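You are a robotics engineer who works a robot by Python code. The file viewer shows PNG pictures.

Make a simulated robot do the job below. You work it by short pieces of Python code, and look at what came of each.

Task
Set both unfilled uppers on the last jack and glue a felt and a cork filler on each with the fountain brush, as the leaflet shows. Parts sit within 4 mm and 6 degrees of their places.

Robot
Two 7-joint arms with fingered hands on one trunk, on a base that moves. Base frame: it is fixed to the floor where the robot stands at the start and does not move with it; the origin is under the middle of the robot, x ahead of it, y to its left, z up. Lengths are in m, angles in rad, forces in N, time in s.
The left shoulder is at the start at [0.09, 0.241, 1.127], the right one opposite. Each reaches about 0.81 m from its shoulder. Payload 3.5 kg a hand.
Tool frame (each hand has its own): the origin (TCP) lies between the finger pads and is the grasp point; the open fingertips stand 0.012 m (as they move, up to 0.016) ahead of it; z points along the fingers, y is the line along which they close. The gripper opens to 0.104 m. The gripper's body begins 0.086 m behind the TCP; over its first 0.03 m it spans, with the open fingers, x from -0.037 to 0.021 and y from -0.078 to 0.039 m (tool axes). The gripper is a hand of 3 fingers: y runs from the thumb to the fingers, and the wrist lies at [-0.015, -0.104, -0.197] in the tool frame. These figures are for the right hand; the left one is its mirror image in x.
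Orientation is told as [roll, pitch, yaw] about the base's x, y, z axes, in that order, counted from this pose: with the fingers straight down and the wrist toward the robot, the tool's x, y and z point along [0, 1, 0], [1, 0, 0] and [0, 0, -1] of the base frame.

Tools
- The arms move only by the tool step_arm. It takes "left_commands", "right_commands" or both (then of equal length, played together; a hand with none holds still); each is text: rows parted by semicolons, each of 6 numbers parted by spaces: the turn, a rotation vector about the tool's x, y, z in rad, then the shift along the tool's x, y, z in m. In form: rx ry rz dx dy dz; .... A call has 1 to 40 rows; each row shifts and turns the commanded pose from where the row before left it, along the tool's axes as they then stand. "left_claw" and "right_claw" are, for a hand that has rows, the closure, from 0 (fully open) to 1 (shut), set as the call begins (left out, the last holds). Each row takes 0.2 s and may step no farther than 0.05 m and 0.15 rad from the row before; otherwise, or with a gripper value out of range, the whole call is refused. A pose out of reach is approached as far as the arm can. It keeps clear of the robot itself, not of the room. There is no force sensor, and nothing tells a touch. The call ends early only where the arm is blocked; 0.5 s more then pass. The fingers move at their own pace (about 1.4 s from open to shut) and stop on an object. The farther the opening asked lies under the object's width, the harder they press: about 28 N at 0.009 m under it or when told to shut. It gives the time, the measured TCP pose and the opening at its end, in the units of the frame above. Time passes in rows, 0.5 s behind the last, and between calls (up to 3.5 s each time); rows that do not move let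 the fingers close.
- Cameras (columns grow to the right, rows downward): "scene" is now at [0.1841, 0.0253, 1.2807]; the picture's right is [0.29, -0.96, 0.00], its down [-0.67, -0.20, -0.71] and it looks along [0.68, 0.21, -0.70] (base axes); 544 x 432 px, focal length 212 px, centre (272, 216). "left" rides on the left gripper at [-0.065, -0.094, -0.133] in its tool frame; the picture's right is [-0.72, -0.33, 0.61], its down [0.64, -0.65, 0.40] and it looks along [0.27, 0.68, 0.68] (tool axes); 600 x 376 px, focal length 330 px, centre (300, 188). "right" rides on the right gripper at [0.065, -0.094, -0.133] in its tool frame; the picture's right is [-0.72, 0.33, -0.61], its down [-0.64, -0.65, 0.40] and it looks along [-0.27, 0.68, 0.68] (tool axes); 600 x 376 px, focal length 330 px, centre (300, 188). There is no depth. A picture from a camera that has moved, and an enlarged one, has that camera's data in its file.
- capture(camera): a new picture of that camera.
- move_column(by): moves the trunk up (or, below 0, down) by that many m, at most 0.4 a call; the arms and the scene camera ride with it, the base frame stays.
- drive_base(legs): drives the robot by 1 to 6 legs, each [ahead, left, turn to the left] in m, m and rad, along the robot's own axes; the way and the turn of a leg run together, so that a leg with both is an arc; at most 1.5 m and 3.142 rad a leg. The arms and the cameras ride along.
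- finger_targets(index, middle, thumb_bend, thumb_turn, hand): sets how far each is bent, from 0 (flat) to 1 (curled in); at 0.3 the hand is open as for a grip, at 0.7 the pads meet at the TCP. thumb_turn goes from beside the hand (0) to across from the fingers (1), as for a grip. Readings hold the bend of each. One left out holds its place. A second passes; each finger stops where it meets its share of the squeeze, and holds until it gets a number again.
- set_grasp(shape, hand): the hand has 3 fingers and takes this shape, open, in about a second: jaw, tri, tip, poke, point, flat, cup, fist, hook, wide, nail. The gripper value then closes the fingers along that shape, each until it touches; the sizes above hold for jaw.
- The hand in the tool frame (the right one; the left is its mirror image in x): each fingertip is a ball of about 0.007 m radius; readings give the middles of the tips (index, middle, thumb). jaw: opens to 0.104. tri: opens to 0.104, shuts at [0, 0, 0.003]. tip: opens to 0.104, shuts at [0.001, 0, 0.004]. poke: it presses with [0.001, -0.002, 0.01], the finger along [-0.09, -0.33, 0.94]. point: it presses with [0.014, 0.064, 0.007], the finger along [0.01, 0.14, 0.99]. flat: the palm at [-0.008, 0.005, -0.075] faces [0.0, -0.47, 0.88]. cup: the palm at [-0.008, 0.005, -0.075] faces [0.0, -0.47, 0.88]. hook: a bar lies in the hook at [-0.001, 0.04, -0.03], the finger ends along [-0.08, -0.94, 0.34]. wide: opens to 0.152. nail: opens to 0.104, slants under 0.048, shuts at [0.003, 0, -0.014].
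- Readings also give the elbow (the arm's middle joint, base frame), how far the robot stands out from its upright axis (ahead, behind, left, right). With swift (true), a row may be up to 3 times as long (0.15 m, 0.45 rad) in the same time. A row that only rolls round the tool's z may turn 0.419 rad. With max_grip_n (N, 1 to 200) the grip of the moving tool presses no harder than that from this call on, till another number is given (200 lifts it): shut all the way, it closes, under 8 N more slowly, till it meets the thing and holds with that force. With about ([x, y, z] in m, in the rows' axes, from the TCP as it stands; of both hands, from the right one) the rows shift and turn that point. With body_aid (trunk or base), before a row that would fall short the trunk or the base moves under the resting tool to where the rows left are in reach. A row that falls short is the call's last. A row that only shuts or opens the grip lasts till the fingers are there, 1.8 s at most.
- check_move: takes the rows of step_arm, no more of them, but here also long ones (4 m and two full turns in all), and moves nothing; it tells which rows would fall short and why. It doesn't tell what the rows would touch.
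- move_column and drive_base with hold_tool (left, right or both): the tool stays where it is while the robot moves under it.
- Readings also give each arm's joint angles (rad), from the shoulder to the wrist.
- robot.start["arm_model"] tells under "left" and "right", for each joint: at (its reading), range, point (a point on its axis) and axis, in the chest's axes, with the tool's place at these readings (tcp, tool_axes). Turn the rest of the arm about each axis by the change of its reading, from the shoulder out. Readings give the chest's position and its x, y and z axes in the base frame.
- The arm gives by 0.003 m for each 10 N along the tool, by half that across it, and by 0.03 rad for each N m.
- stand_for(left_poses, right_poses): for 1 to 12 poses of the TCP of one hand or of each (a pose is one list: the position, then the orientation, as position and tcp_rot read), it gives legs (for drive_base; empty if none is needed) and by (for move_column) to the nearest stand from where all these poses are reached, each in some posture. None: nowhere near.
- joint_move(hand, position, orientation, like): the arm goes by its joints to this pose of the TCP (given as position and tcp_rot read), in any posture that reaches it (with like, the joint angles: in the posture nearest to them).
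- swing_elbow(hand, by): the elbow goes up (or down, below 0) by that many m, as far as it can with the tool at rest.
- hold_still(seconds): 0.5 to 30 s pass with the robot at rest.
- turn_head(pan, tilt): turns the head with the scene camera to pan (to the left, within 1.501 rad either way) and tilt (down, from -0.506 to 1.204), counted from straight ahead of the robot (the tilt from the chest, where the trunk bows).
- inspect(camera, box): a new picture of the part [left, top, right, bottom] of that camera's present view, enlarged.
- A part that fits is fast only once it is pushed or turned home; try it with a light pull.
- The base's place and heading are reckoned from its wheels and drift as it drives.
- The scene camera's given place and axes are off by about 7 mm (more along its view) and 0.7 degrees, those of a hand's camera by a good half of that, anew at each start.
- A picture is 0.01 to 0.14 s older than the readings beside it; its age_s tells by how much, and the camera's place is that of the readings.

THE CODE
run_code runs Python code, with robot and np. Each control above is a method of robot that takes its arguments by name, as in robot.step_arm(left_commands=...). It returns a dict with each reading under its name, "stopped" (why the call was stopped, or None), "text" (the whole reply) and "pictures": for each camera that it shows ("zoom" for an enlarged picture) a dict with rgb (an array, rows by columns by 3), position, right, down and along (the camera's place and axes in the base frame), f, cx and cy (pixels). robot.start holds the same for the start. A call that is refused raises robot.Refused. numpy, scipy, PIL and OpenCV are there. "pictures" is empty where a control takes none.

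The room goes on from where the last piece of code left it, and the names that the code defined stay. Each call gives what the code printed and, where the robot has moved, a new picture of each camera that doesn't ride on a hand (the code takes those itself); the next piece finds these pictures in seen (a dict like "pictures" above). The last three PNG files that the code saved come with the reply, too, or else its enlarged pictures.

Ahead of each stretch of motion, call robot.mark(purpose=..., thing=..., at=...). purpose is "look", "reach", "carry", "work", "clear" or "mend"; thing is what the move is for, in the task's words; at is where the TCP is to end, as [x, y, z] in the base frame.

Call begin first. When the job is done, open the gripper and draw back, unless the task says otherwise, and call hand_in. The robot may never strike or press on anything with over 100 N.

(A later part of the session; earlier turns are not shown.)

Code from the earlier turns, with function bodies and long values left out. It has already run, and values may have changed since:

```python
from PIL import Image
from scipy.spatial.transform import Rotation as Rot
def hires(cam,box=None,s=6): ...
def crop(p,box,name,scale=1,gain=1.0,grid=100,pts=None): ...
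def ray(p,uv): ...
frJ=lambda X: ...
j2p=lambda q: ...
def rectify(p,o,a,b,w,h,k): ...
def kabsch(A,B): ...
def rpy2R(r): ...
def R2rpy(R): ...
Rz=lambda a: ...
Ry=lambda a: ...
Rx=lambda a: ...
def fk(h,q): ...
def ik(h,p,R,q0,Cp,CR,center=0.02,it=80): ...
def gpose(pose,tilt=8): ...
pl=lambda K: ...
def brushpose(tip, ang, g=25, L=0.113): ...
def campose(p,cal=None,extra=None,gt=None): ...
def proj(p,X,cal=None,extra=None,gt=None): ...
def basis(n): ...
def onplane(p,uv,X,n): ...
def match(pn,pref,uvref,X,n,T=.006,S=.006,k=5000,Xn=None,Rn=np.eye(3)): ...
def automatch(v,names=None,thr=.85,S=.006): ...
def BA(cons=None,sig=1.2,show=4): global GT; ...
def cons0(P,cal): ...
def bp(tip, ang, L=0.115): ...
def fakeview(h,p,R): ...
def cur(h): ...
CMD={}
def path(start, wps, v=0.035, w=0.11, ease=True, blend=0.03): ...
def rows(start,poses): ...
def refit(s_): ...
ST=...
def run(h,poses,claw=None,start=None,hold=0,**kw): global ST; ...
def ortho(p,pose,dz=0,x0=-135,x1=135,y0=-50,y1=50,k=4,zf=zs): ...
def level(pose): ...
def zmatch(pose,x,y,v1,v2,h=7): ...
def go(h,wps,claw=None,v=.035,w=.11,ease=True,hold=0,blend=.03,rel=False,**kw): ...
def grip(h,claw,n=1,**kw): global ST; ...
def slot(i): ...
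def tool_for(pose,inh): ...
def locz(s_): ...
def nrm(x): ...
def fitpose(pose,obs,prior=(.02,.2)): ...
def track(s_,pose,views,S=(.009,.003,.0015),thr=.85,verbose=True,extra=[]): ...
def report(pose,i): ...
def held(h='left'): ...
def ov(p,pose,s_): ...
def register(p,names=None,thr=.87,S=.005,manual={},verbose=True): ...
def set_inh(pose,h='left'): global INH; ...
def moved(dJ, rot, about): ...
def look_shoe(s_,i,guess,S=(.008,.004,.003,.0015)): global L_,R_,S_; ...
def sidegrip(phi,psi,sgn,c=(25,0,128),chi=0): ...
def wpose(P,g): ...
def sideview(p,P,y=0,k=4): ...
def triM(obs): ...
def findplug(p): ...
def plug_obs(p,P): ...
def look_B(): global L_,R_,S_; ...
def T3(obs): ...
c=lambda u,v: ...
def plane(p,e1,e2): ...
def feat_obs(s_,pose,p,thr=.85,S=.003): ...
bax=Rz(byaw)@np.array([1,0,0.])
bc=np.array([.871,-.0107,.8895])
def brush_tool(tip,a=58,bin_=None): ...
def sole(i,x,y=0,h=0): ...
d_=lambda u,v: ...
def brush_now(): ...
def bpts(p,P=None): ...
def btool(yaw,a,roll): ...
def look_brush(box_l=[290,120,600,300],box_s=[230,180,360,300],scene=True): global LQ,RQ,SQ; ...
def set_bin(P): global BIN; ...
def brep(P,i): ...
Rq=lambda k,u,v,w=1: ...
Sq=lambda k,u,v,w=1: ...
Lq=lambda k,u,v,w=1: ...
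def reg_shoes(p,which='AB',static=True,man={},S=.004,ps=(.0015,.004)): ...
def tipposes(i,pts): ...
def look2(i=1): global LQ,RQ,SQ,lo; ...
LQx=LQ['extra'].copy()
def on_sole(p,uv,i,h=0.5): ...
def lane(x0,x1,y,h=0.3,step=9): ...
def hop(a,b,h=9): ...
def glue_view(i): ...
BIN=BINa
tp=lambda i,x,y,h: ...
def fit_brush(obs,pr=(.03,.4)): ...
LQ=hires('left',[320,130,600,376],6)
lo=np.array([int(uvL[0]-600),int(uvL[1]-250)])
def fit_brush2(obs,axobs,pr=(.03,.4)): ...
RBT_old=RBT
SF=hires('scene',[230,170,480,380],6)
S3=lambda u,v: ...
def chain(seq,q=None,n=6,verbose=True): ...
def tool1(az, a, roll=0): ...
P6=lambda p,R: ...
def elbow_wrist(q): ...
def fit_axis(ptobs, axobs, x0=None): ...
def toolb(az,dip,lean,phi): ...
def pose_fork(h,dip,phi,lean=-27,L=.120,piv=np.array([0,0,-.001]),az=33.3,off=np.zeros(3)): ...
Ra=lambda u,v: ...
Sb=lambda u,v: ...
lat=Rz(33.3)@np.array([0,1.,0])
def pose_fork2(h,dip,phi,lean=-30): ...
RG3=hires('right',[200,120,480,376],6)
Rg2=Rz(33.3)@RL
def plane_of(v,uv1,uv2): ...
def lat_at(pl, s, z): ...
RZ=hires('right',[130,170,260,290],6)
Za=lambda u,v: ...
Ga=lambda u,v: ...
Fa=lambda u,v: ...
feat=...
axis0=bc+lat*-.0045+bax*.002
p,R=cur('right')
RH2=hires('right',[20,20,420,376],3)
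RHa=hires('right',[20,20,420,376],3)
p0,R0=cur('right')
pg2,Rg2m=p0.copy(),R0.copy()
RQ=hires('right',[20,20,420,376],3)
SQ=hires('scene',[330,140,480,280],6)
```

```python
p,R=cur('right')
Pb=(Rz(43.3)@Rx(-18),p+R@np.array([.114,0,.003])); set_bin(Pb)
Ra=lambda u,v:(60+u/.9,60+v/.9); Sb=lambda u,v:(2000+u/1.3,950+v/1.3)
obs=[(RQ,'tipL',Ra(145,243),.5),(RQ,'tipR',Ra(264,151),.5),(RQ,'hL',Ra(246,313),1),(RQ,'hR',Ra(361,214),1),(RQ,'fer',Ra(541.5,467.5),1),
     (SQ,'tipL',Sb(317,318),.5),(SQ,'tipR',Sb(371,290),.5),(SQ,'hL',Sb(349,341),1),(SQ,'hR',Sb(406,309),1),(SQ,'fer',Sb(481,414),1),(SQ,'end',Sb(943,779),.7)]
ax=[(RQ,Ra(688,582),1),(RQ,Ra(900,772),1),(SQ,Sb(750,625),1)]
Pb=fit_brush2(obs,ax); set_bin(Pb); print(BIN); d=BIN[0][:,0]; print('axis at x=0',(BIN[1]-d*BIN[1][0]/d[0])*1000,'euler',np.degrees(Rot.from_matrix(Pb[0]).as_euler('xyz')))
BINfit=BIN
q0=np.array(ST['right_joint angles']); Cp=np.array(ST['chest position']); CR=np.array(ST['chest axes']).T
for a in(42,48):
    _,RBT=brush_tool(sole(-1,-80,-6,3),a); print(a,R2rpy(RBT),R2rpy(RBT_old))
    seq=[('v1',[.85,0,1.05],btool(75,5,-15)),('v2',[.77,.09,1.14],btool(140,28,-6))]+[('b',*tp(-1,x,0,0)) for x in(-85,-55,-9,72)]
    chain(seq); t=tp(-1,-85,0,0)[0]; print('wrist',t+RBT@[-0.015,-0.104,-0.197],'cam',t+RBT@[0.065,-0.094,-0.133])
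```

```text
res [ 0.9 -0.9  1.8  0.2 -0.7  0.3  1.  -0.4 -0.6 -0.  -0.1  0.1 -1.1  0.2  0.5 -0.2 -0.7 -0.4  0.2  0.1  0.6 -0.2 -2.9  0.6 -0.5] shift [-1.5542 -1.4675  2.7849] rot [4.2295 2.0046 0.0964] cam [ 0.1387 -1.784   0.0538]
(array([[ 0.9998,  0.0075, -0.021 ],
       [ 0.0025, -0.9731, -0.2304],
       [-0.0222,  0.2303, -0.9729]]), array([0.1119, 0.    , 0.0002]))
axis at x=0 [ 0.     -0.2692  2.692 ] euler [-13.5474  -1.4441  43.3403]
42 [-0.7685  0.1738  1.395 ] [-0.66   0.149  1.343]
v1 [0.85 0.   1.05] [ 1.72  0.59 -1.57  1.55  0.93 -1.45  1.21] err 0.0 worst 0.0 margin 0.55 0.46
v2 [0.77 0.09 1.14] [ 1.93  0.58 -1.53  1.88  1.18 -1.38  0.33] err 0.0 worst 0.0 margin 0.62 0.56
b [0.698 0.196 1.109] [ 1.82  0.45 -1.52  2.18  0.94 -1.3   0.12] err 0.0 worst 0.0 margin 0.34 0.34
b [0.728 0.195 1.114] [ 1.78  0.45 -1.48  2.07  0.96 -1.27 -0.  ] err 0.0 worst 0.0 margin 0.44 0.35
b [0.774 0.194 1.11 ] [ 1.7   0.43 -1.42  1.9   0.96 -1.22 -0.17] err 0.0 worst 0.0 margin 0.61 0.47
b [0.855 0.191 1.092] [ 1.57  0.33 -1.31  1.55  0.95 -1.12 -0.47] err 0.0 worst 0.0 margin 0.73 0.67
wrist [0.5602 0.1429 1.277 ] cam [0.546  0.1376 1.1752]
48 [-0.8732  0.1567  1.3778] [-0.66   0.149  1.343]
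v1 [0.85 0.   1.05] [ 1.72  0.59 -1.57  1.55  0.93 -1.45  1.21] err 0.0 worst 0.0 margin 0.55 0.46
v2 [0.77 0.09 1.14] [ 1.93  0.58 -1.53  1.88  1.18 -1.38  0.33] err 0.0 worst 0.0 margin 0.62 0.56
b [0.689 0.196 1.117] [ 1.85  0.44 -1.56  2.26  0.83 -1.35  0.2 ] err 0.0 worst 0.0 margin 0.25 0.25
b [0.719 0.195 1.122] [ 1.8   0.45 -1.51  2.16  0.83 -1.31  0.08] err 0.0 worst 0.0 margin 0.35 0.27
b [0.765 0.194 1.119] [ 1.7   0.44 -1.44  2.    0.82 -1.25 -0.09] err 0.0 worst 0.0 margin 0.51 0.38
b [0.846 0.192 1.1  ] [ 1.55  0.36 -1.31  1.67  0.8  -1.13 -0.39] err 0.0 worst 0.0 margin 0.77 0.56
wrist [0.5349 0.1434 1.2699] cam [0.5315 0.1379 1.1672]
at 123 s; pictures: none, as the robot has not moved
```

```python
_,RBT=brush_tool(sole(-1,-80,-6,3),46)
wps=[([.848,0.005,1.06],btool(75,5,-11)),([.77,.10,1.15],btool(140,28,-5)),tp(-1,-84,-7,28),tp(-1,-82,-7,4)]
poses=path(cur('right'),wps,.035,.13,blend=.02)
for p,R in poses: 
    t=p+R@BIN[1]; print(t.round(3),(t-R@BIN[0][:,0]*.237).round(3))
robot.mark(purpose='carry',thing='fountain brush',at=poses[-1][0].tolist())
run('right',poses,start=cur('right'))
def look3(i):
    global RQ,LQ,SQ,lo
    RQ=hires('right',[20,20,420,376],3); LQ=hires('left',[320,130,600,300],6); LQ['extra']=LQx
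    SQ=hires('scene',[230,180,360,300],6); SQ['extra']=S_now
    crop(RQ,[60,60,1260,1128],'a.png',.9,1.2,100,pts=bpts(RQ)[:4])
    uv=proj(LQ,brush_now()[1]); lo=np.array([int(uv[0]-350),int(uv[1]-200)]); crop(LQ,[*lo,*(lo+[700,450])],'b.png',1.6,1.3,100,pts=bpts(LQ)[:4])
    crop(SQ,[1700,1100,2200,1760],'c.png',1.6,1.3,100,pts=bpts(SQ)[:4]); brep(brush_now(),i)
S_now=SQ['extra'].copy(); look3(-1)
```

```text
[0.937 0.076 0.984] [ 0.774 -0.096  0.981]
[0.923 0.087 1.   ] [ 0.783 -0.104  1.003]
[0.908 0.097 1.016] [ 0.793 -0.109  1.025]
[0.893 0.106 1.032] [ 0.804 -0.113  1.047]
[0.875 0.114 1.046] [ 0.815 -0.114  1.067]
[0.855 0.125 1.052] [ 0.821 -0.108  1.084]
[0.833 0.135 1.057] [ 0.827 -0.098  1.1  ]
[0.812 0.144 1.062] [ 0.833 -0.086  1.115]
[0.791 0.151 1.066] [ 0.839 -0.072  1.131]
[0.77  0.156 1.071] [ 0.844 -0.056  1.146]
[0.751 0.16  1.076] [ 0.849 -0.039  1.161]
[0.732 0.162 1.082] [ 0.852 -0.019  1.176]
[0.714 0.163 1.088] [0.854 0.002 1.19 ]
[0.697 0.163 1.093] [0.855 0.024 1.203]
[0.68  0.167 1.089] [0.847 0.051 1.211]
[0.664 0.172 1.083] [0.836 0.079 1.216]
[0.649 0.177 1.076] [0.824 0.109 1.221]
[0.635 0.182 1.07 ] [0.809 0.138 1.225]
[0.624 0.186 1.064] [0.793 0.167 1.229]
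[0.618 0.19  1.049] [0.782 0.186 1.22 ]
[0.619 0.19  1.037] [0.784 0.186 1.208]
t 127.2 stopped None pos [0.6947 0.1902 1.119 ] err mm [-0.159   1.3151 -0.4342] rot err deg [0.1432 0.2834 0.2759] open 0.0115
 tips [[0.0066, 0.0098, 0.0026], [-0.0115, 0.0106, 0.003], [-0.0006, -0.0133, 0.0023]] q [1.808, 0.466, -1.496, 2.238, 0.881, -1.346, 0.126] chest [0.2776, 0.2087, 1.2282]
tipR [-82.6   6.3 175.1] over sole 4.7
tipL [-82.7 -18.  174.7] over sole 4.3
euler [  -0.1978   45.7139 -179.8661]
at 127 s; pictures: scene, a.png, b.png, c.png
```

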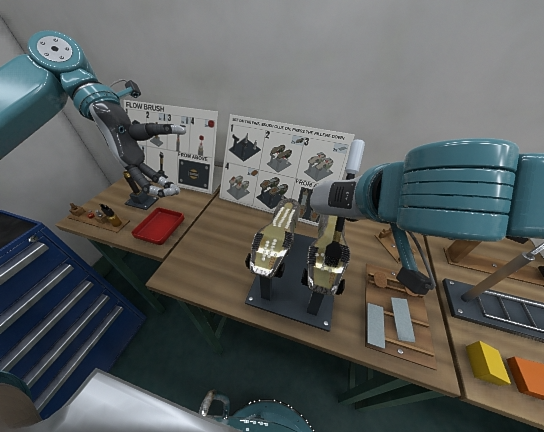

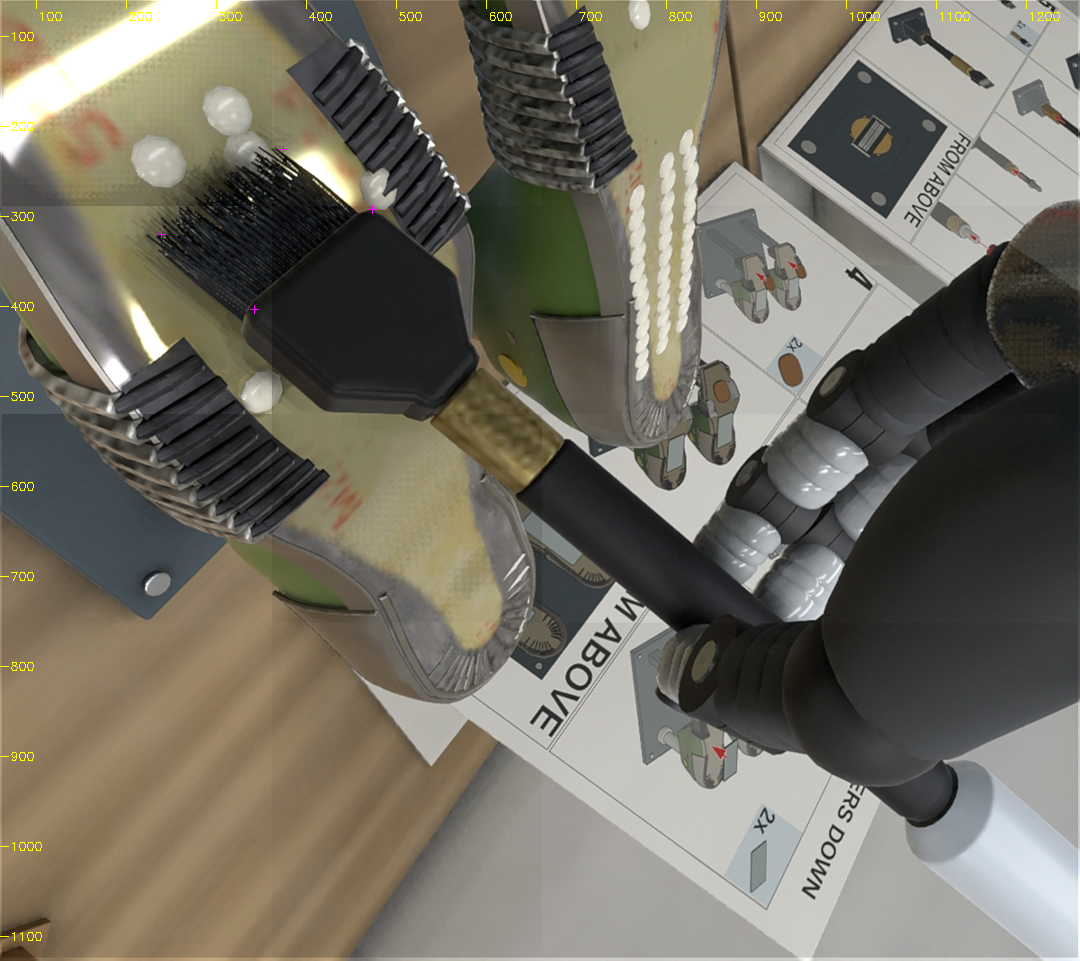

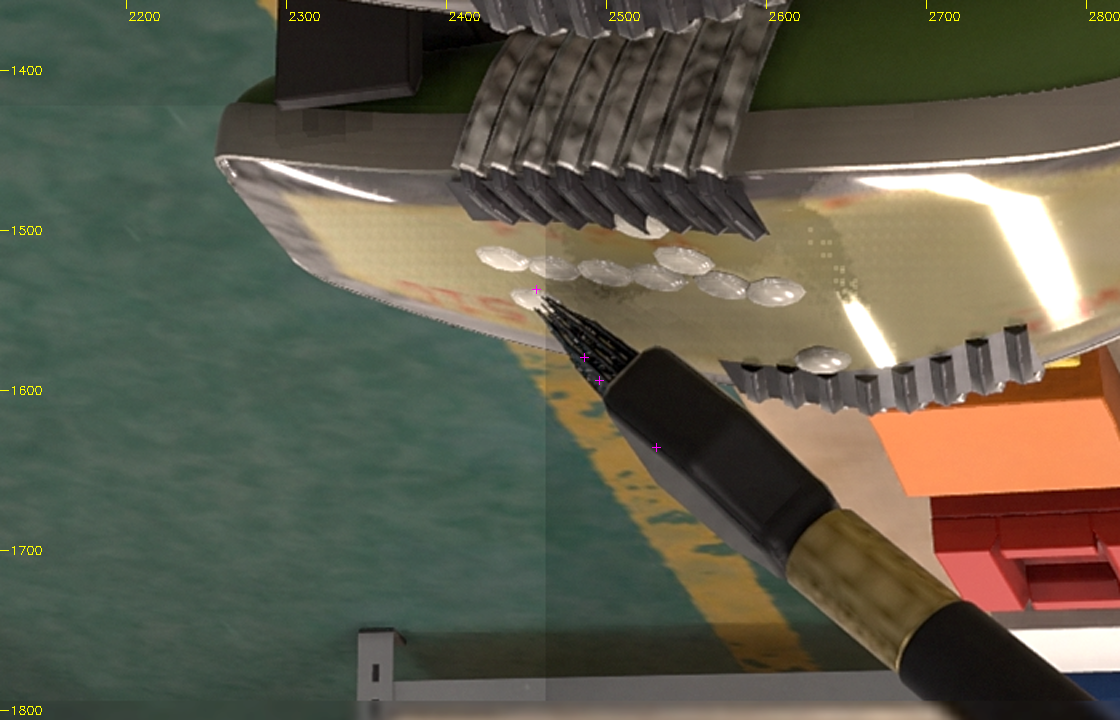

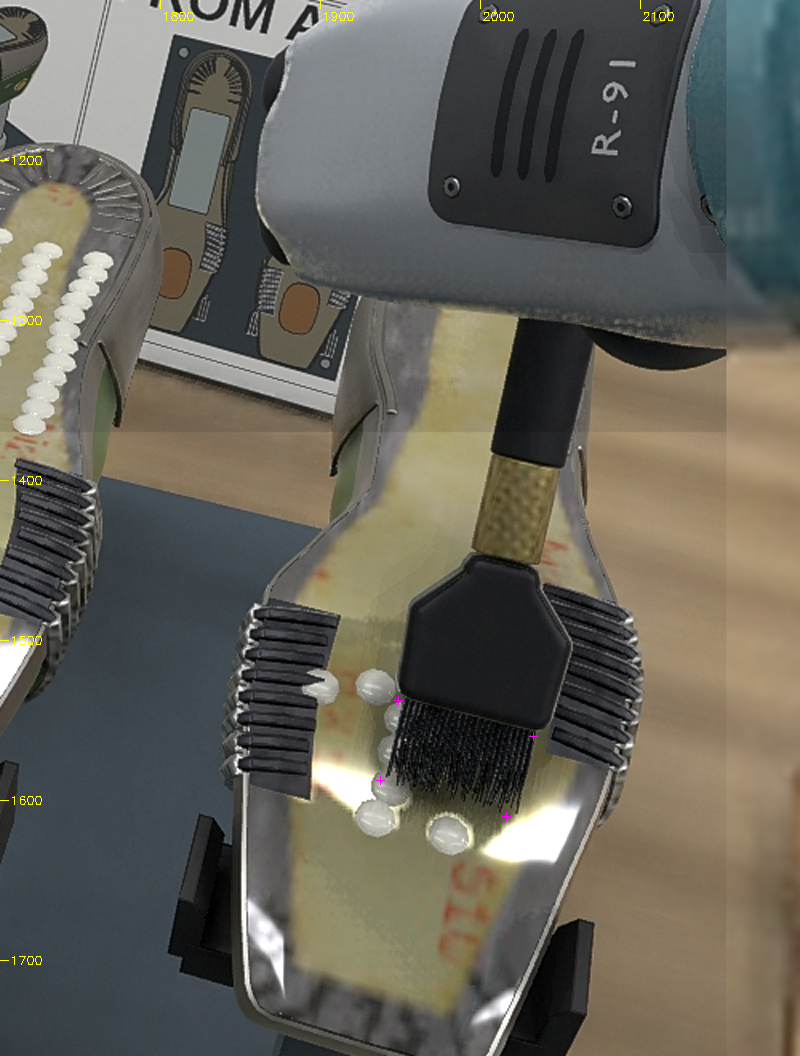

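```python
Rq=lambda k,u,v,w=1:(RQ,k,(60+u/.9,60+v/.9),w); Sq=lambda k,u,v,w=1:(SQ,k,(1700+u/1.6,1100+v/1.6),w); Lq=lambda k,u,v,w=1:(LQ,k,lo+np.array([u,v])/1.6,w)
obs=[Rq('tipL',152,238,.5),Rq('tipR',274,148,.5),Rq('hL',250,311),Rq('hR',366,212),Rq('fer',543,466),
     Sq('tipR',388,779,.5),Sq('tipL',516,813,.5),Sq('hR',403,697),Sq('hL',540,733),Sq('fer',526,457),
     Lq('tipR',540,294,.5),Lq('hR',605,387),Lq('fer',928,635,.7)]
Pb=fit_brush2(obs,[(RQ,(60+688/.9,60+580/.9),1),(RQ,(60+900/.9,60+772/.9),1)]); brep(Pb,-1); set_bin(Pb); print(BIN)
```

```text
res [ 0.2 -0.6  0.3  0.7 -0.3 -0.2  0.3  0.1 -0.1 -0.  -0.2 -0.3 -0.4  0.3  0.3  0.1 -0.1 -0.  -0.4  2.2  0.2  0.6 -0.1  0.1  1.1  0.4 -2.4  1.6] shift [-0.0527 -1.0147  1.3938] rot [-2.1114  0.6729 -1.7351] cam [1.0471 0.5936 0.4499]
tipR [-82.2   5.3 176. ] over sole 5.5
tipL [-83.1 -19.  176.5] over sole 6.2
euler [   2.8225   45.0715 -179.4508]
(array([[ 0.9995,  0.0009, -0.0323],
       [-0.0051, -0.9829, -0.1839],
       [-0.0319,  0.184 , -0.9824]]), array([ 0.1109, -0.0012, -0.0005]))
at 127 s; pictures: none, as the robot has not moved
```

```python
_,RBT=brush_tool(sole(-1,-80,-6,3),45.5)
pts=lane(-82,-56,-7,-.8,7)+[(-54,-7,5),(-38,-4,10),(-18,2,9),(-12,8,5)]
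robot.mark(purpose='work',thing='brush glue on the right upper',at=tipposes(-1,pts)[-1][0].tolist())
run('right',tipposes(-1,pts),start=cur('right'))
look3(-1)
```

```text
t 129.6 stopped None pos [0.7654 0.2009 1.1192] err mm [ 0.3601 -1.3294 -1.2801] rot err deg [-0.2091 -0.075  -0.3944] open 0.0116
 tips [[0.0066, 0.0098, 0.0026], [-0.0106, 0.0109, 0.003], [-0.0006, -0.0133, 0.0023]] q [1.787, 0.452, -1.513, 1.979, 0.897, -1.143, -0.059] chest [0.2773, 0.2092, 1.2266]
tipR [-11.4  19.1 174.9] over sole 4.3
tipL [-11.8  -5.3 174.6] over sole 3.9
euler [  0.2961  45.5796 179.8169]
at 130 s; pictures: scene, a.png, b.png, c.png
```

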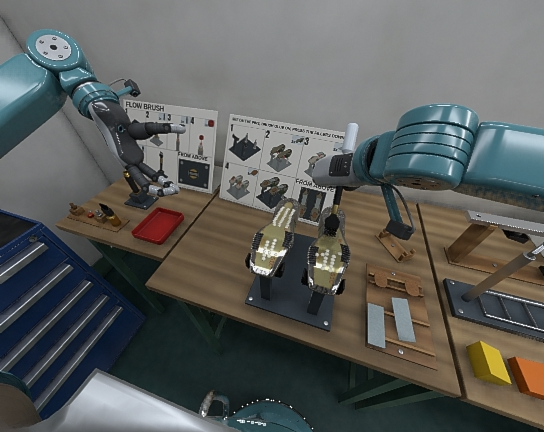

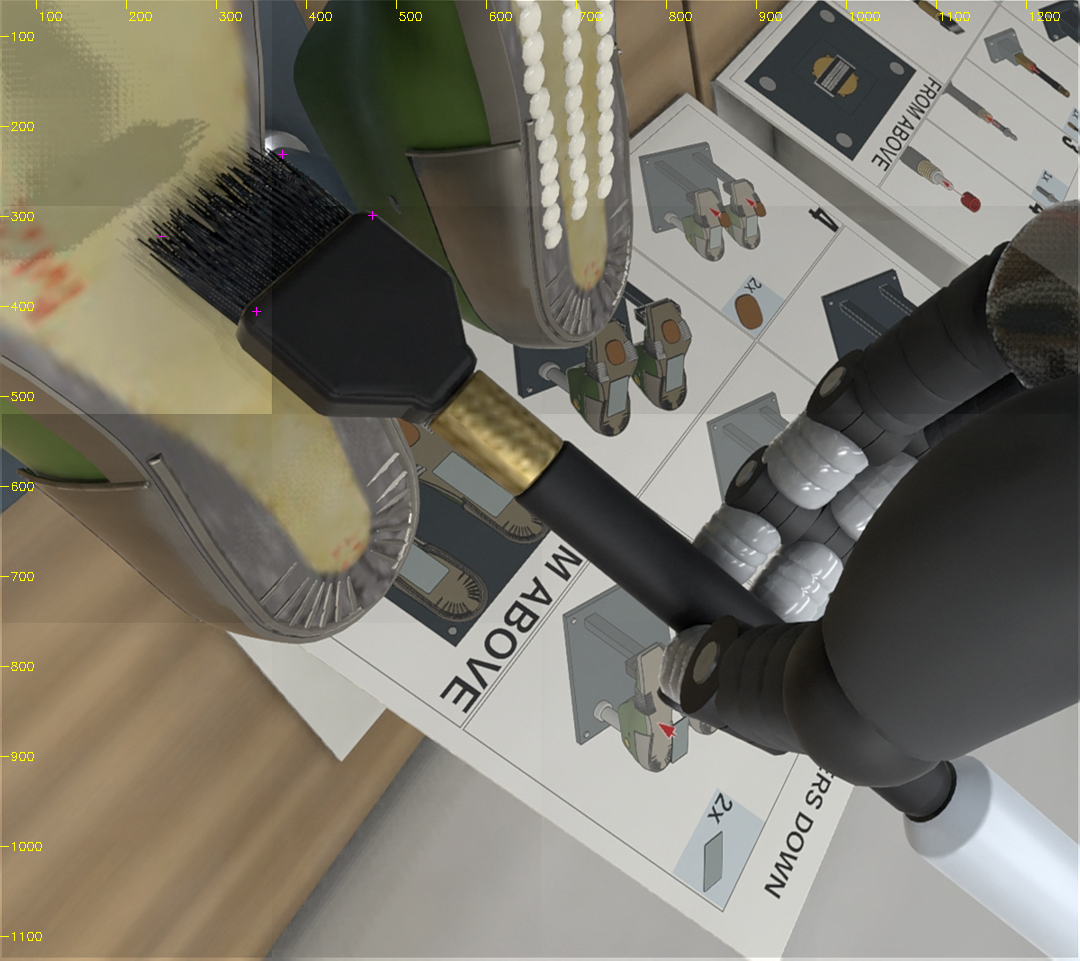

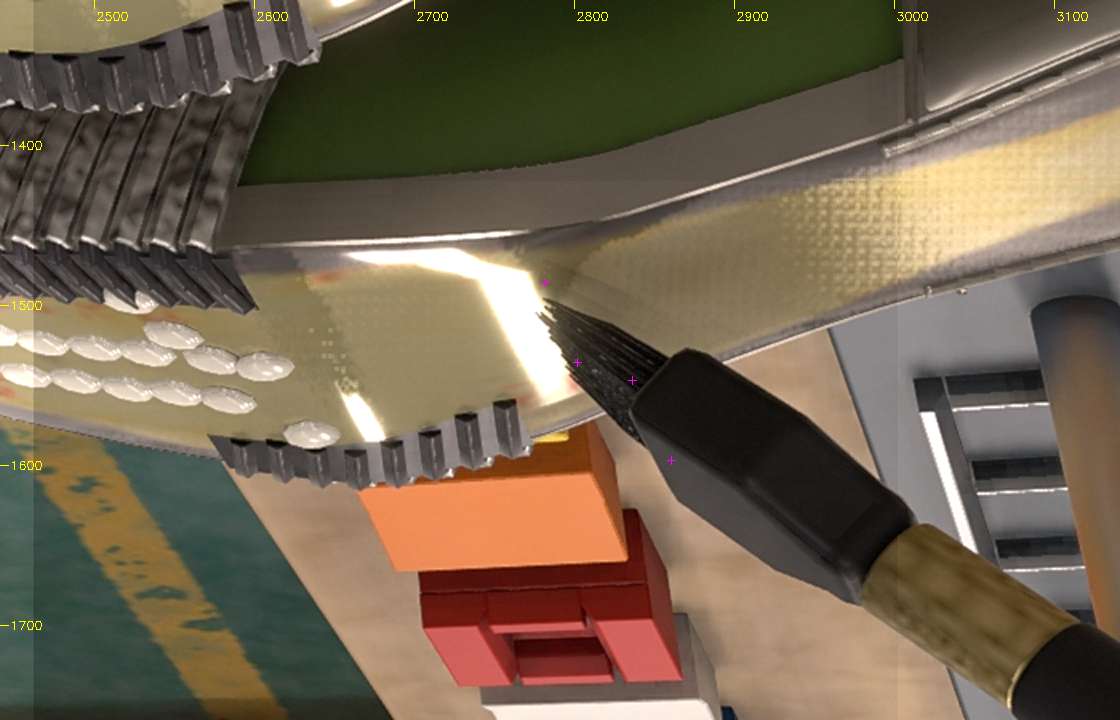

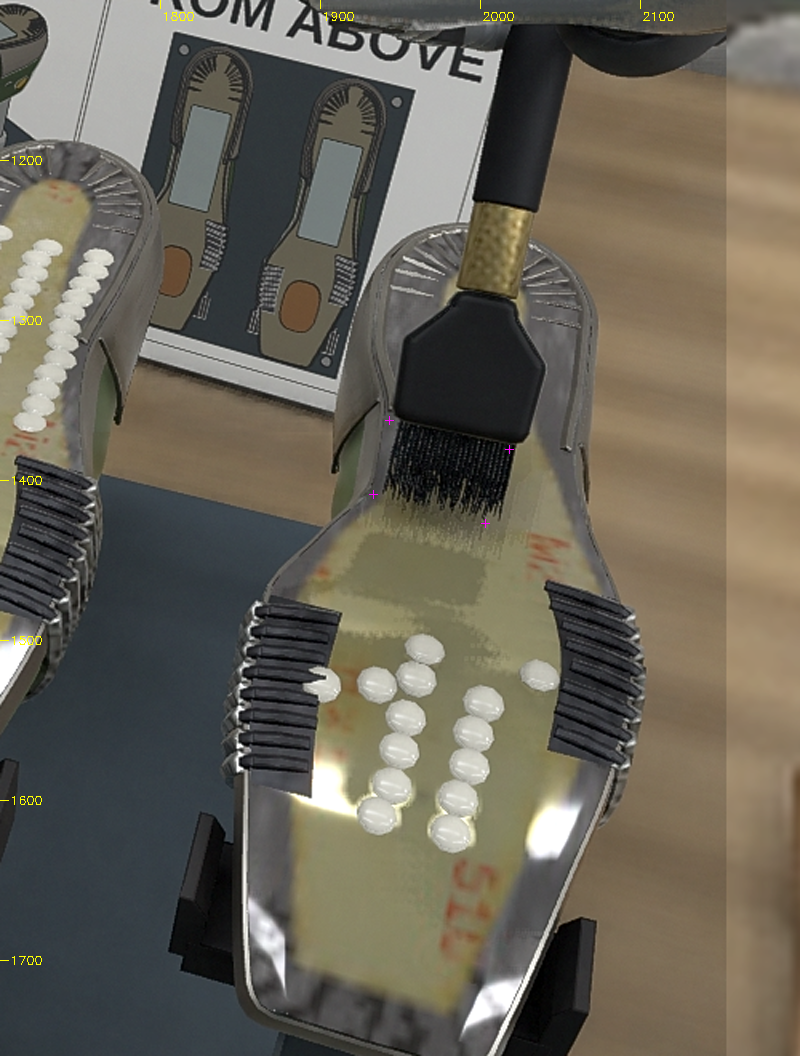

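```python
SQ['extra']=np.zeros(6); register(SQ); S_now=SQ['extra'].copy()
obs=[Rq('tipL',146,243,.5),Rq('tipR',268,152,.5),Rq('hL',246,314),Rq('hR',362,214),Rq('fer',542,467),
     Sq('tipR',384,491,.5),Sq('tipL',502,518,.5),Sq('hR',398,416),Sq('hL',520,442),Sq('fer',505,206),
     Lq('tipR',543,298,.5),Lq('hR',632,398),Lq('fer',1040,660,.7)]
Pb=fit_brush2(obs,[(RQ,(60+688/.9,60+580/.9),1),(RQ,(60+900/.9,60+772/.9),1)]); brep(Pb,-1); set_bin(Pb); print(BIN)
```

```text
scene 47 med 0.61 -> 0.36 extra [-0.0264  0.0808  0.4379  0.2341 -0.0712  0.2132] ['bFL', 'bFR', 'tF', 'f1BL', 'f1BR', 'f1FR', 'f1FL', 'f2BL', 'f2BR', 'f2FR', 'f2FL', 'qBL', 'qBR', 'gTL', 'g1', 'g3', 'g4', 'c2', 'c1']
res [ 0.1 -1.   0.2  0.1  0.1 -0.   0.2  0.1 -0.2  0.3 -0.   0.3 -1.1  0.4  0.1  0.8 -0.3  1.1 -0.9  0.8  0.3  0.9  0.5  0.5  2.   1.6 -2.7  2.2] shift [-0.6602 -2.0993  2.3379] rot [-1.6564  1.1966 -0.0263] cam [1.4894 0.4243 1.0846]
tipR [-11.9  17.  176.8] over sole 6.1
tipL [-12.3  -7.4 177.3] over sole 6.5
euler [   2.654    44.3983 -178.5423]
(array([[ 0.9984, -0.0207, -0.0522],
       [-0.029 , -0.9862, -0.163 ],
       [-0.0481,  0.1642, -0.9853]]), array([ 0.1096, -0.0037, -0.0021]))
at 130 s; pictures: none, as the robot has not moved
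```

```python
_,RBT=brush_tool(sole(-1,-80,-6,3),45)
pts=lane(-12,68,9,-.9,9); pts+=hop(pts[-1],(-12,0,0))+[(-12,0,5)]
run('right',tipposes(-1,pts),start=cur('right'))
look3(-1)
```

```text
t 133.2 stopped None pos [0.7645 0.1941 1.1185] err mm [-0.0093  0.054  -0.596 ] rot err deg [ 0.1655 -0.0032 -0.033 ] open 0.0114
 tips [[0.0072, 0.0094, 0.0037], [-0.0106, 0.0109, 0.003], [-0.0006, -0.0133, 0.0023]] q [1.752, 0.496, -1.499, 2.019, 0.857, -1.119, -0.047] chest [0.2769, 0.2093, 1.228]
tipR [-11.9  12.5 175.7] over sole 5.0
tipL [-12.2 -11.8 175.3] over sole 4.5
euler [ -0.2341  44.9995 179.8014]
at 133 s; pictures: scene, a.png, b.png, c.png
```

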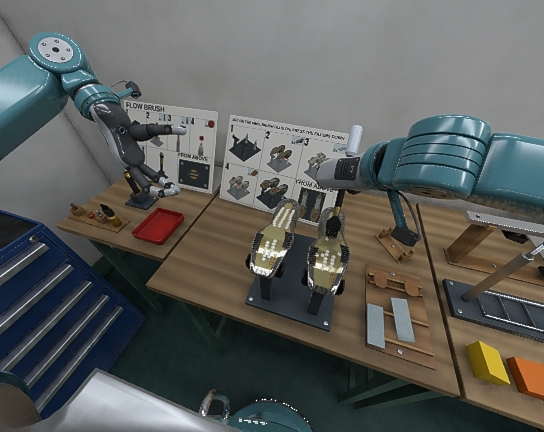

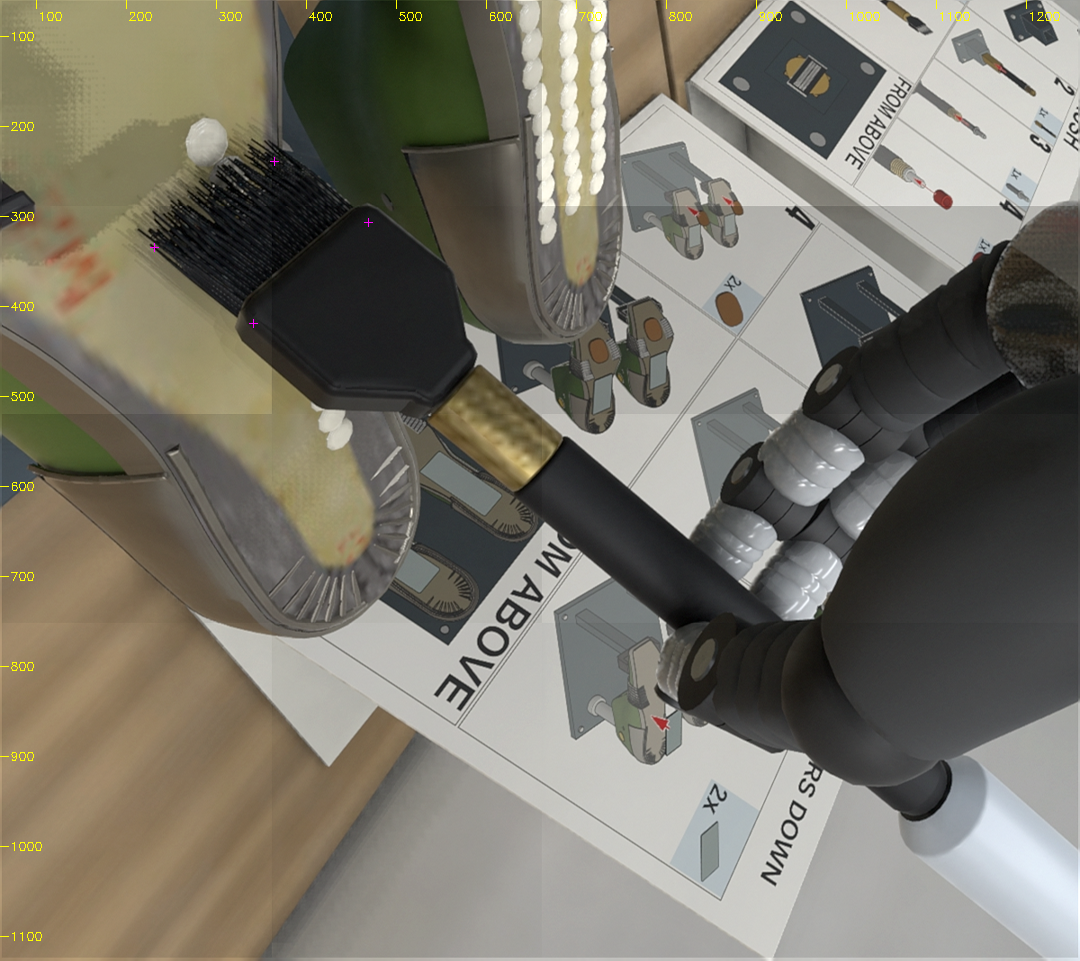

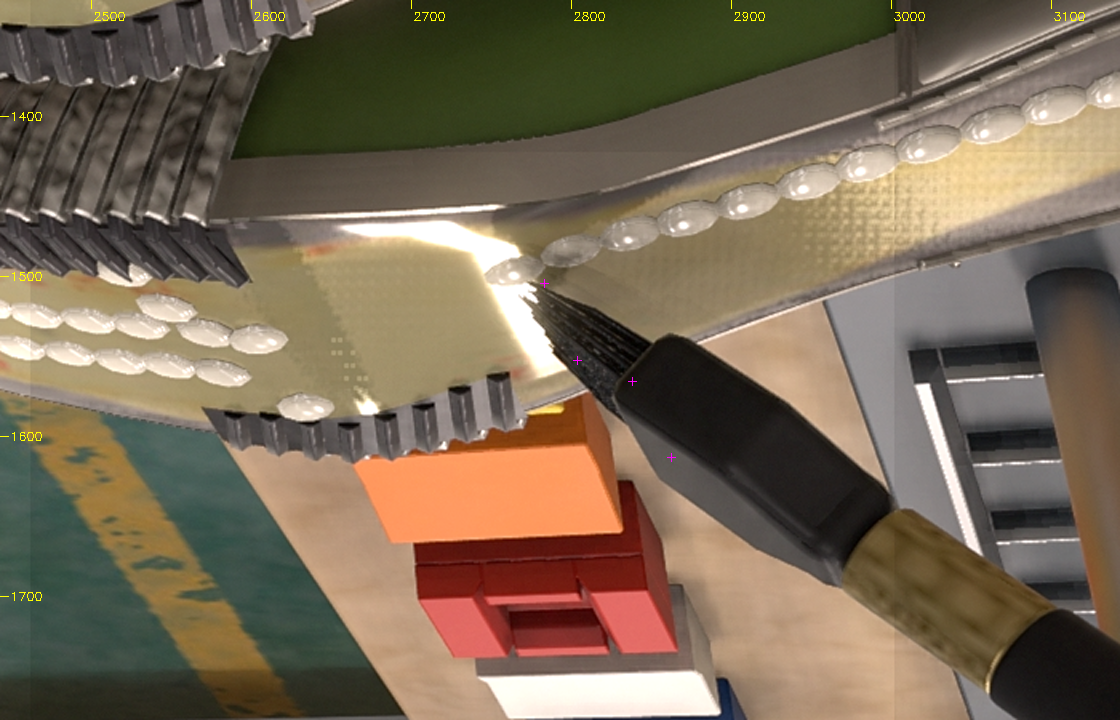

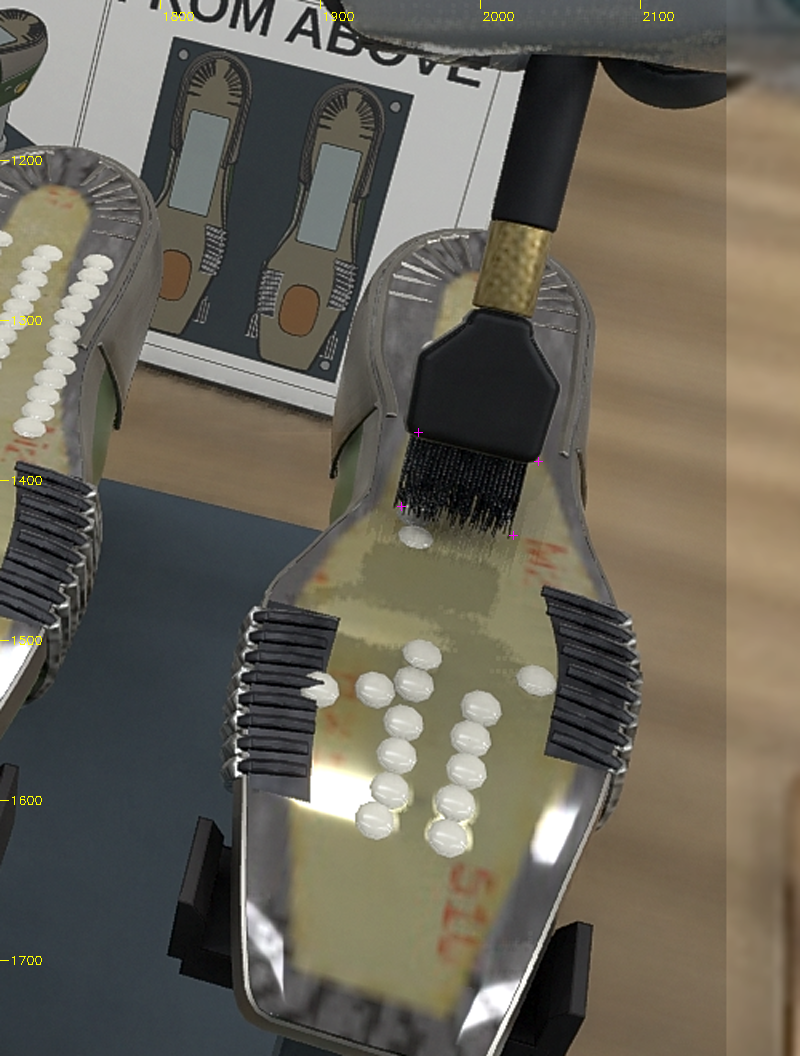

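```python
for u,v in((514,272),(571,249),(630,233),(688,217),(748,200),(808,181),(867,162),(928,143),(993,124),(1056,104)):
    print(on_sole(LQ,lo+np.array([u,v])/1.6,-1,.7).round(1),end=' ')
obs=[Rq('tipL',144,234,.5),Rq('tipR',268,143,.5),Rq('hL',245,307),Rq('hR',362,207),Rq('fer',542,463),
     Sq('tipR',395,509,.5),Sq('tipL',512,534,.5),Sq('hR',410,433),Sq('hL',532,461),Sq('fer',523,225),
     Lq('tipR',528,284,.5),Lq('hR',617,388),Lq('fer',1020,650,.7)]
register(SQ); print(on_sole(SQ,(1700+415/1.6,1100+537/1.6),-1,.7))
Pb=fit_brush2(obs,[(RQ,(60+686/.9,60+578/.9),1),(RQ,(60+900/.9,60+770/.9),1)]); brep(Pb,-1)
Image.fromarray(glue_view(-1)).save('a.png')
```

```text
[-15.9   9.8 172.3] [ -8.4  11.6 170.5] [ -1.3  10.5 168.2] [  5.6   9.3 166. ] [ 12.7   8.4 163.7] [ 20.    9.6 162.3] [ 27.   11.6 161.4] [ 34.1  13.  160.1] [ 41.4  13.7 158.7] [ 48.5  14.5 157.1] scene 50 med 0.53 -> 0.35 extra [-0.08   -0.0518  0.4766  0.1005  0.1498  0.1605] ['bFL', 'bFR', 'tF', 'f1BL', 'f1BR', 'f1FR', 'f1FL', 'f2BL', 'f2BR', 'f2FR', 'f2FL', 'qBL', 'qBR', 'gTL', 'g1', 'g3', 'g4', 'g5', 'c2', 'c1']
[-16.8748   8.3192 172.5328]
res [ 0.2 -0.9  0.1  0.2  0.1 -0.   0.3  0.  -0.3  0.2 -0.  -0.4 -1.1  0.7  0.8  0.1 -0.   0.8 -0.7  0.3  0.1  0.7 -0.2 -0.3  1.5  1.1 -2.1  1.7] shift [-1.7682  1.4971  1.179 ] rot [0.3942 0.2293 0.006 ] cam [1.1028 0.9329 1.2157]
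tipR [-13.7  14.  177. ] over sole 5.9
tipL [-14.  -10.4 176.4] over sole 5.2
euler [ -0.7815  44.7596 179.4212]
at 133 s; pictures: a.png
```

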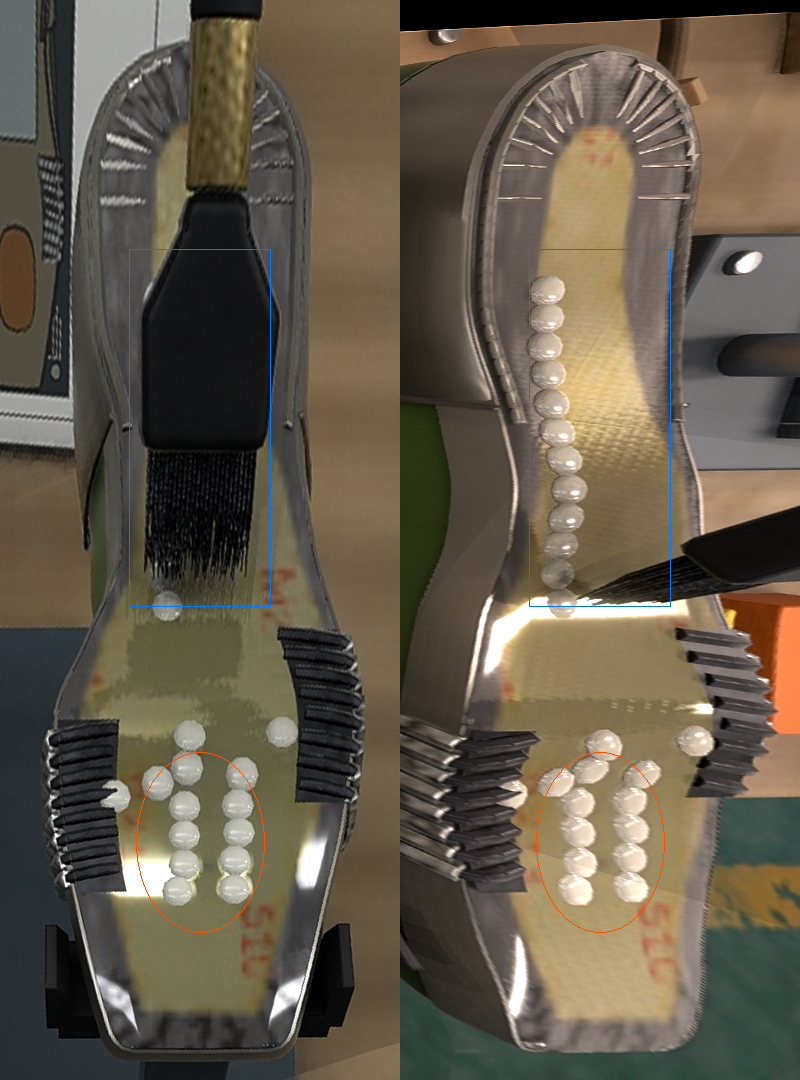

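```python
pts=lane(-8,72,-.5,-1.2,9); pts+=hop(pts[-1],(-8,-10,0)); pts+=lane(-8,72,-10,-1.2,9)+[(73,-10,6),(72,-16,20)]
run('right',tipposes(-1,pts),start=CMD['right'])
look3(-1); register(SQ); Image.fromarray(glue_view(-1)).save('c.png')
```

```text
t 139.3 stopped None pos [0.846  0.1784 1.1159] err mm [-2.1028  2.7316  1.2668] rot err deg [ 0.1655 -0.003   0.0816] open 0.0116
 tips [[0.0062, 0.0108, 0.0041], [-0.0108, 0.0108, 0.003], [-0.0015, -0.0132, 0.0013]] q [1.749, 0.473, -1.518, 1.698, 0.986, -0.92, -0.312] chest [0.2773, 0.21, 1.228]
tipR [ 69.9  -1.  171.8] over sole 21.3
tipL [ 69.7 -25.4 171.4] over sole 20.8
euler [ -0.2341  44.9995 179.916 ]
scene 51 med 0.58 -> 0.52 extra [ 0.031  -0.0293  0.2429  0.1196 -0.0192  0.2982] ['bFL', 'bFR', 'tF', 'f1BL', 'f1BR', 'f1FR', 'f1FL', 'f2BL', 'f2BR', 'f2FR', 'f2FL', 'qBL', 'qBR', 'gTL', 'g1', 'g2', 'g3', 'g4', 'c2', 'c1']
at 139 s; pictures: scene, a.png, b.png, c.png
```

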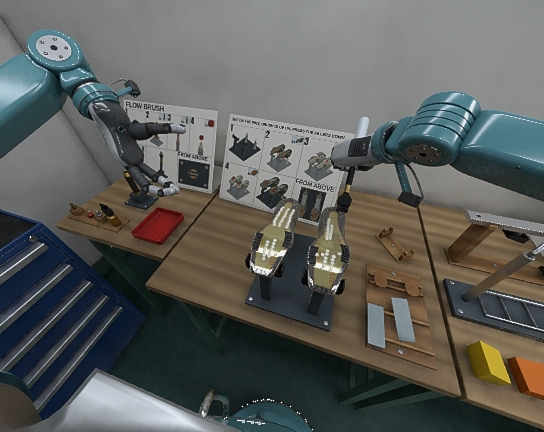

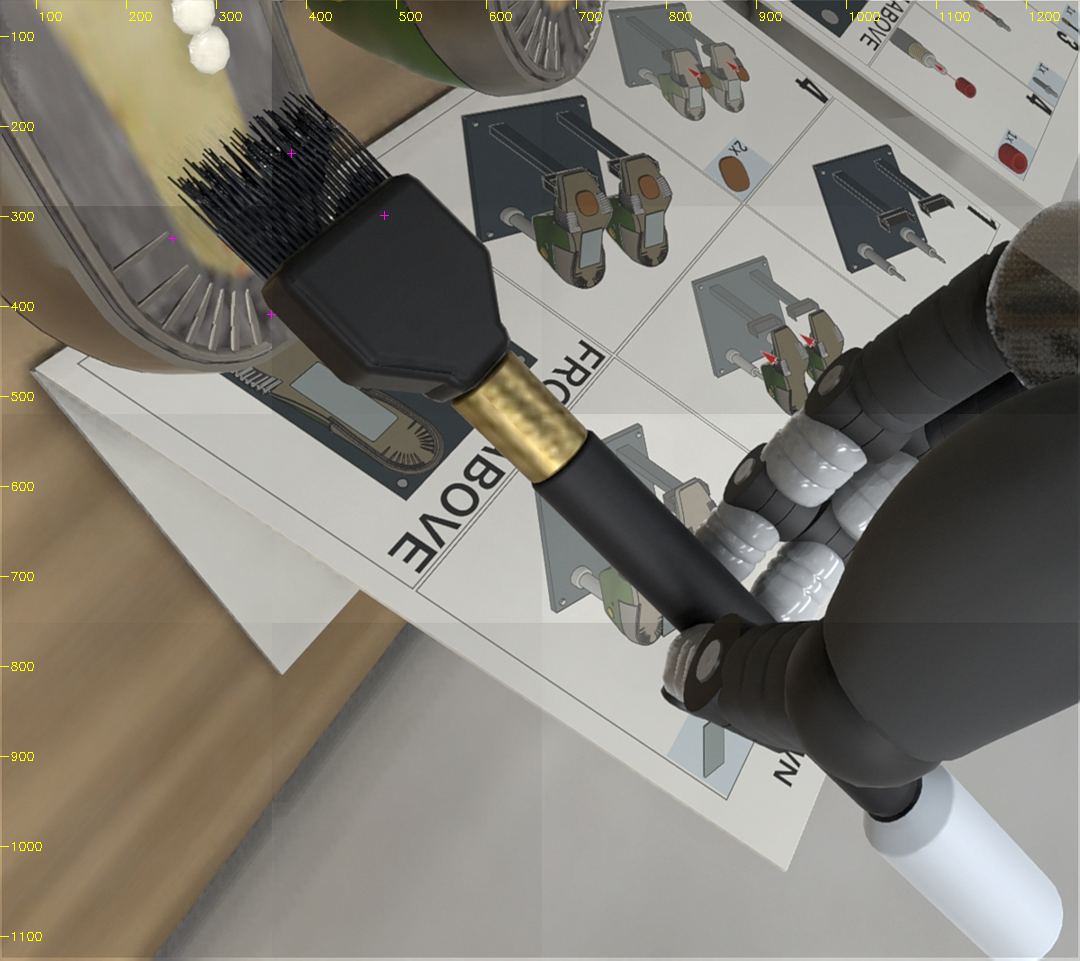

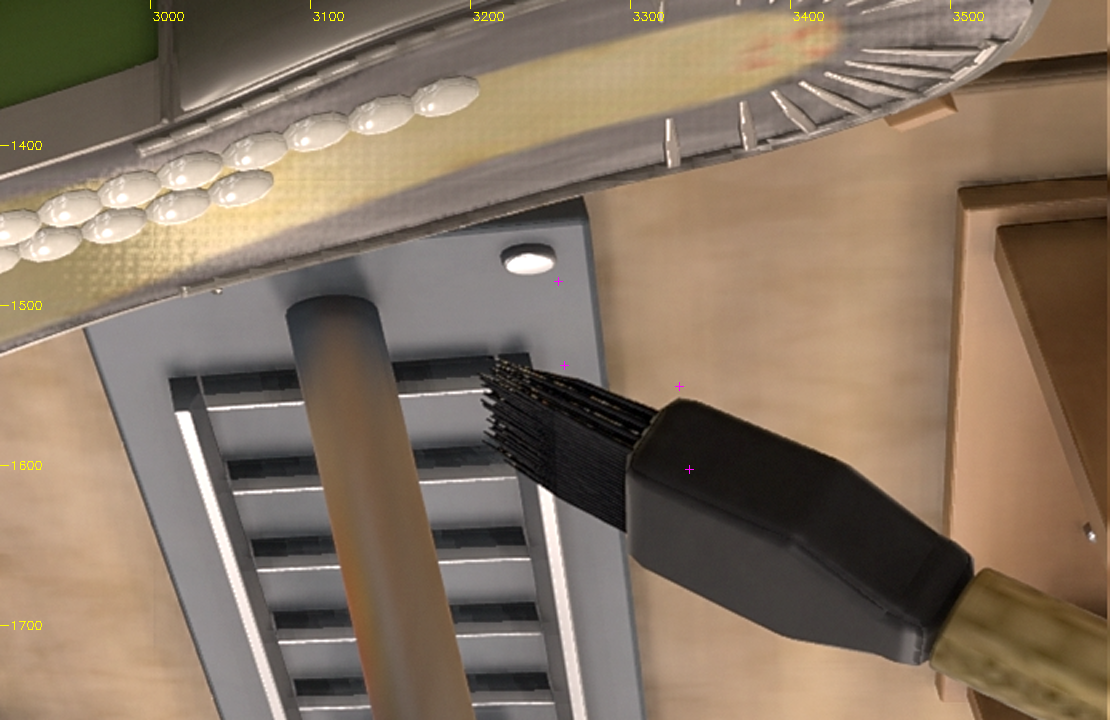

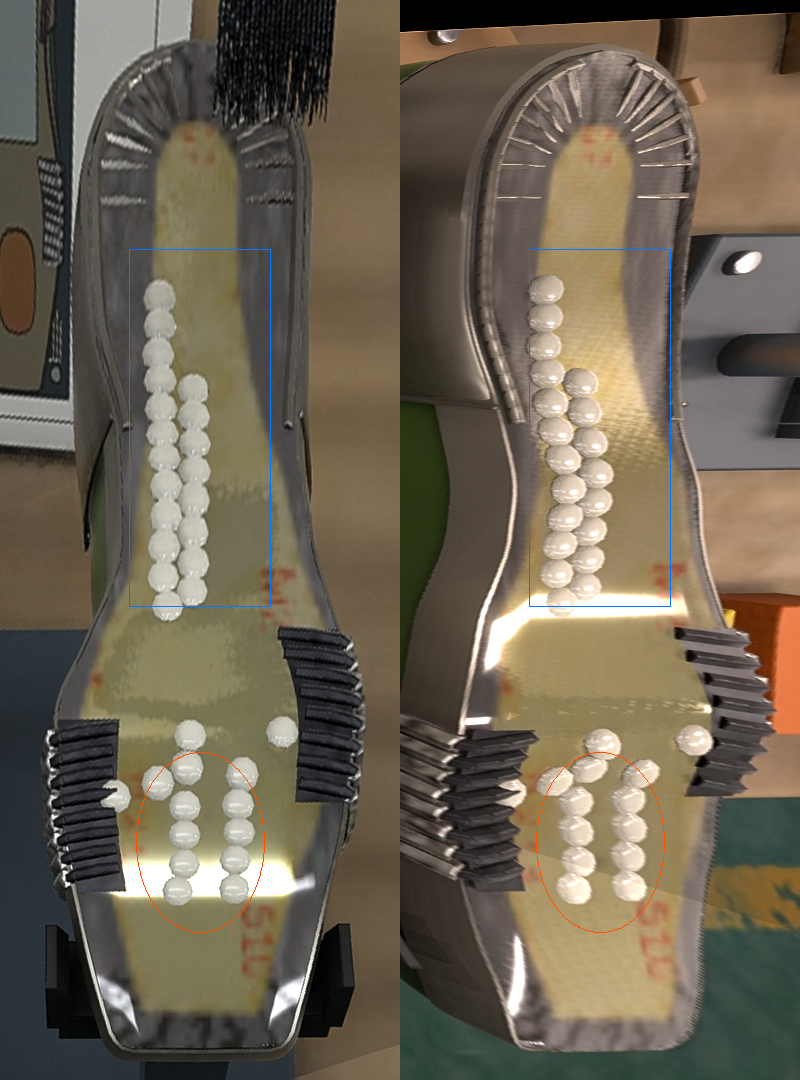

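```python
crop(SQ,[1900,900,2300,1400],'c.png',2,1.4,100)
SQ=hires('scene',[300,140,400,290],6); register(SQ); S_now=SQ['extra'].copy()
crop(SQ,[1900,900,2300,1400],'c.png',2,1.4,100)
```

```text
scene 50 med 0.77 -> 0.64 extra [ 0.1409 -0.083   0.169   0.0622 -0.228   0.4196] ['bFL', 'bFR', 'tB', 'tF', 'bb', 'f1BL', 'f1BR', 'f1FR', 'f1FL', 'f2BL', 'f2BR', 'f2FR', 'f2FL', 'qBL', 'qBR', 'gTL', 'g1', 'g2', 'g3', 'g4', 'c2', 'c1']
at 139 s; pictures: c.png
```

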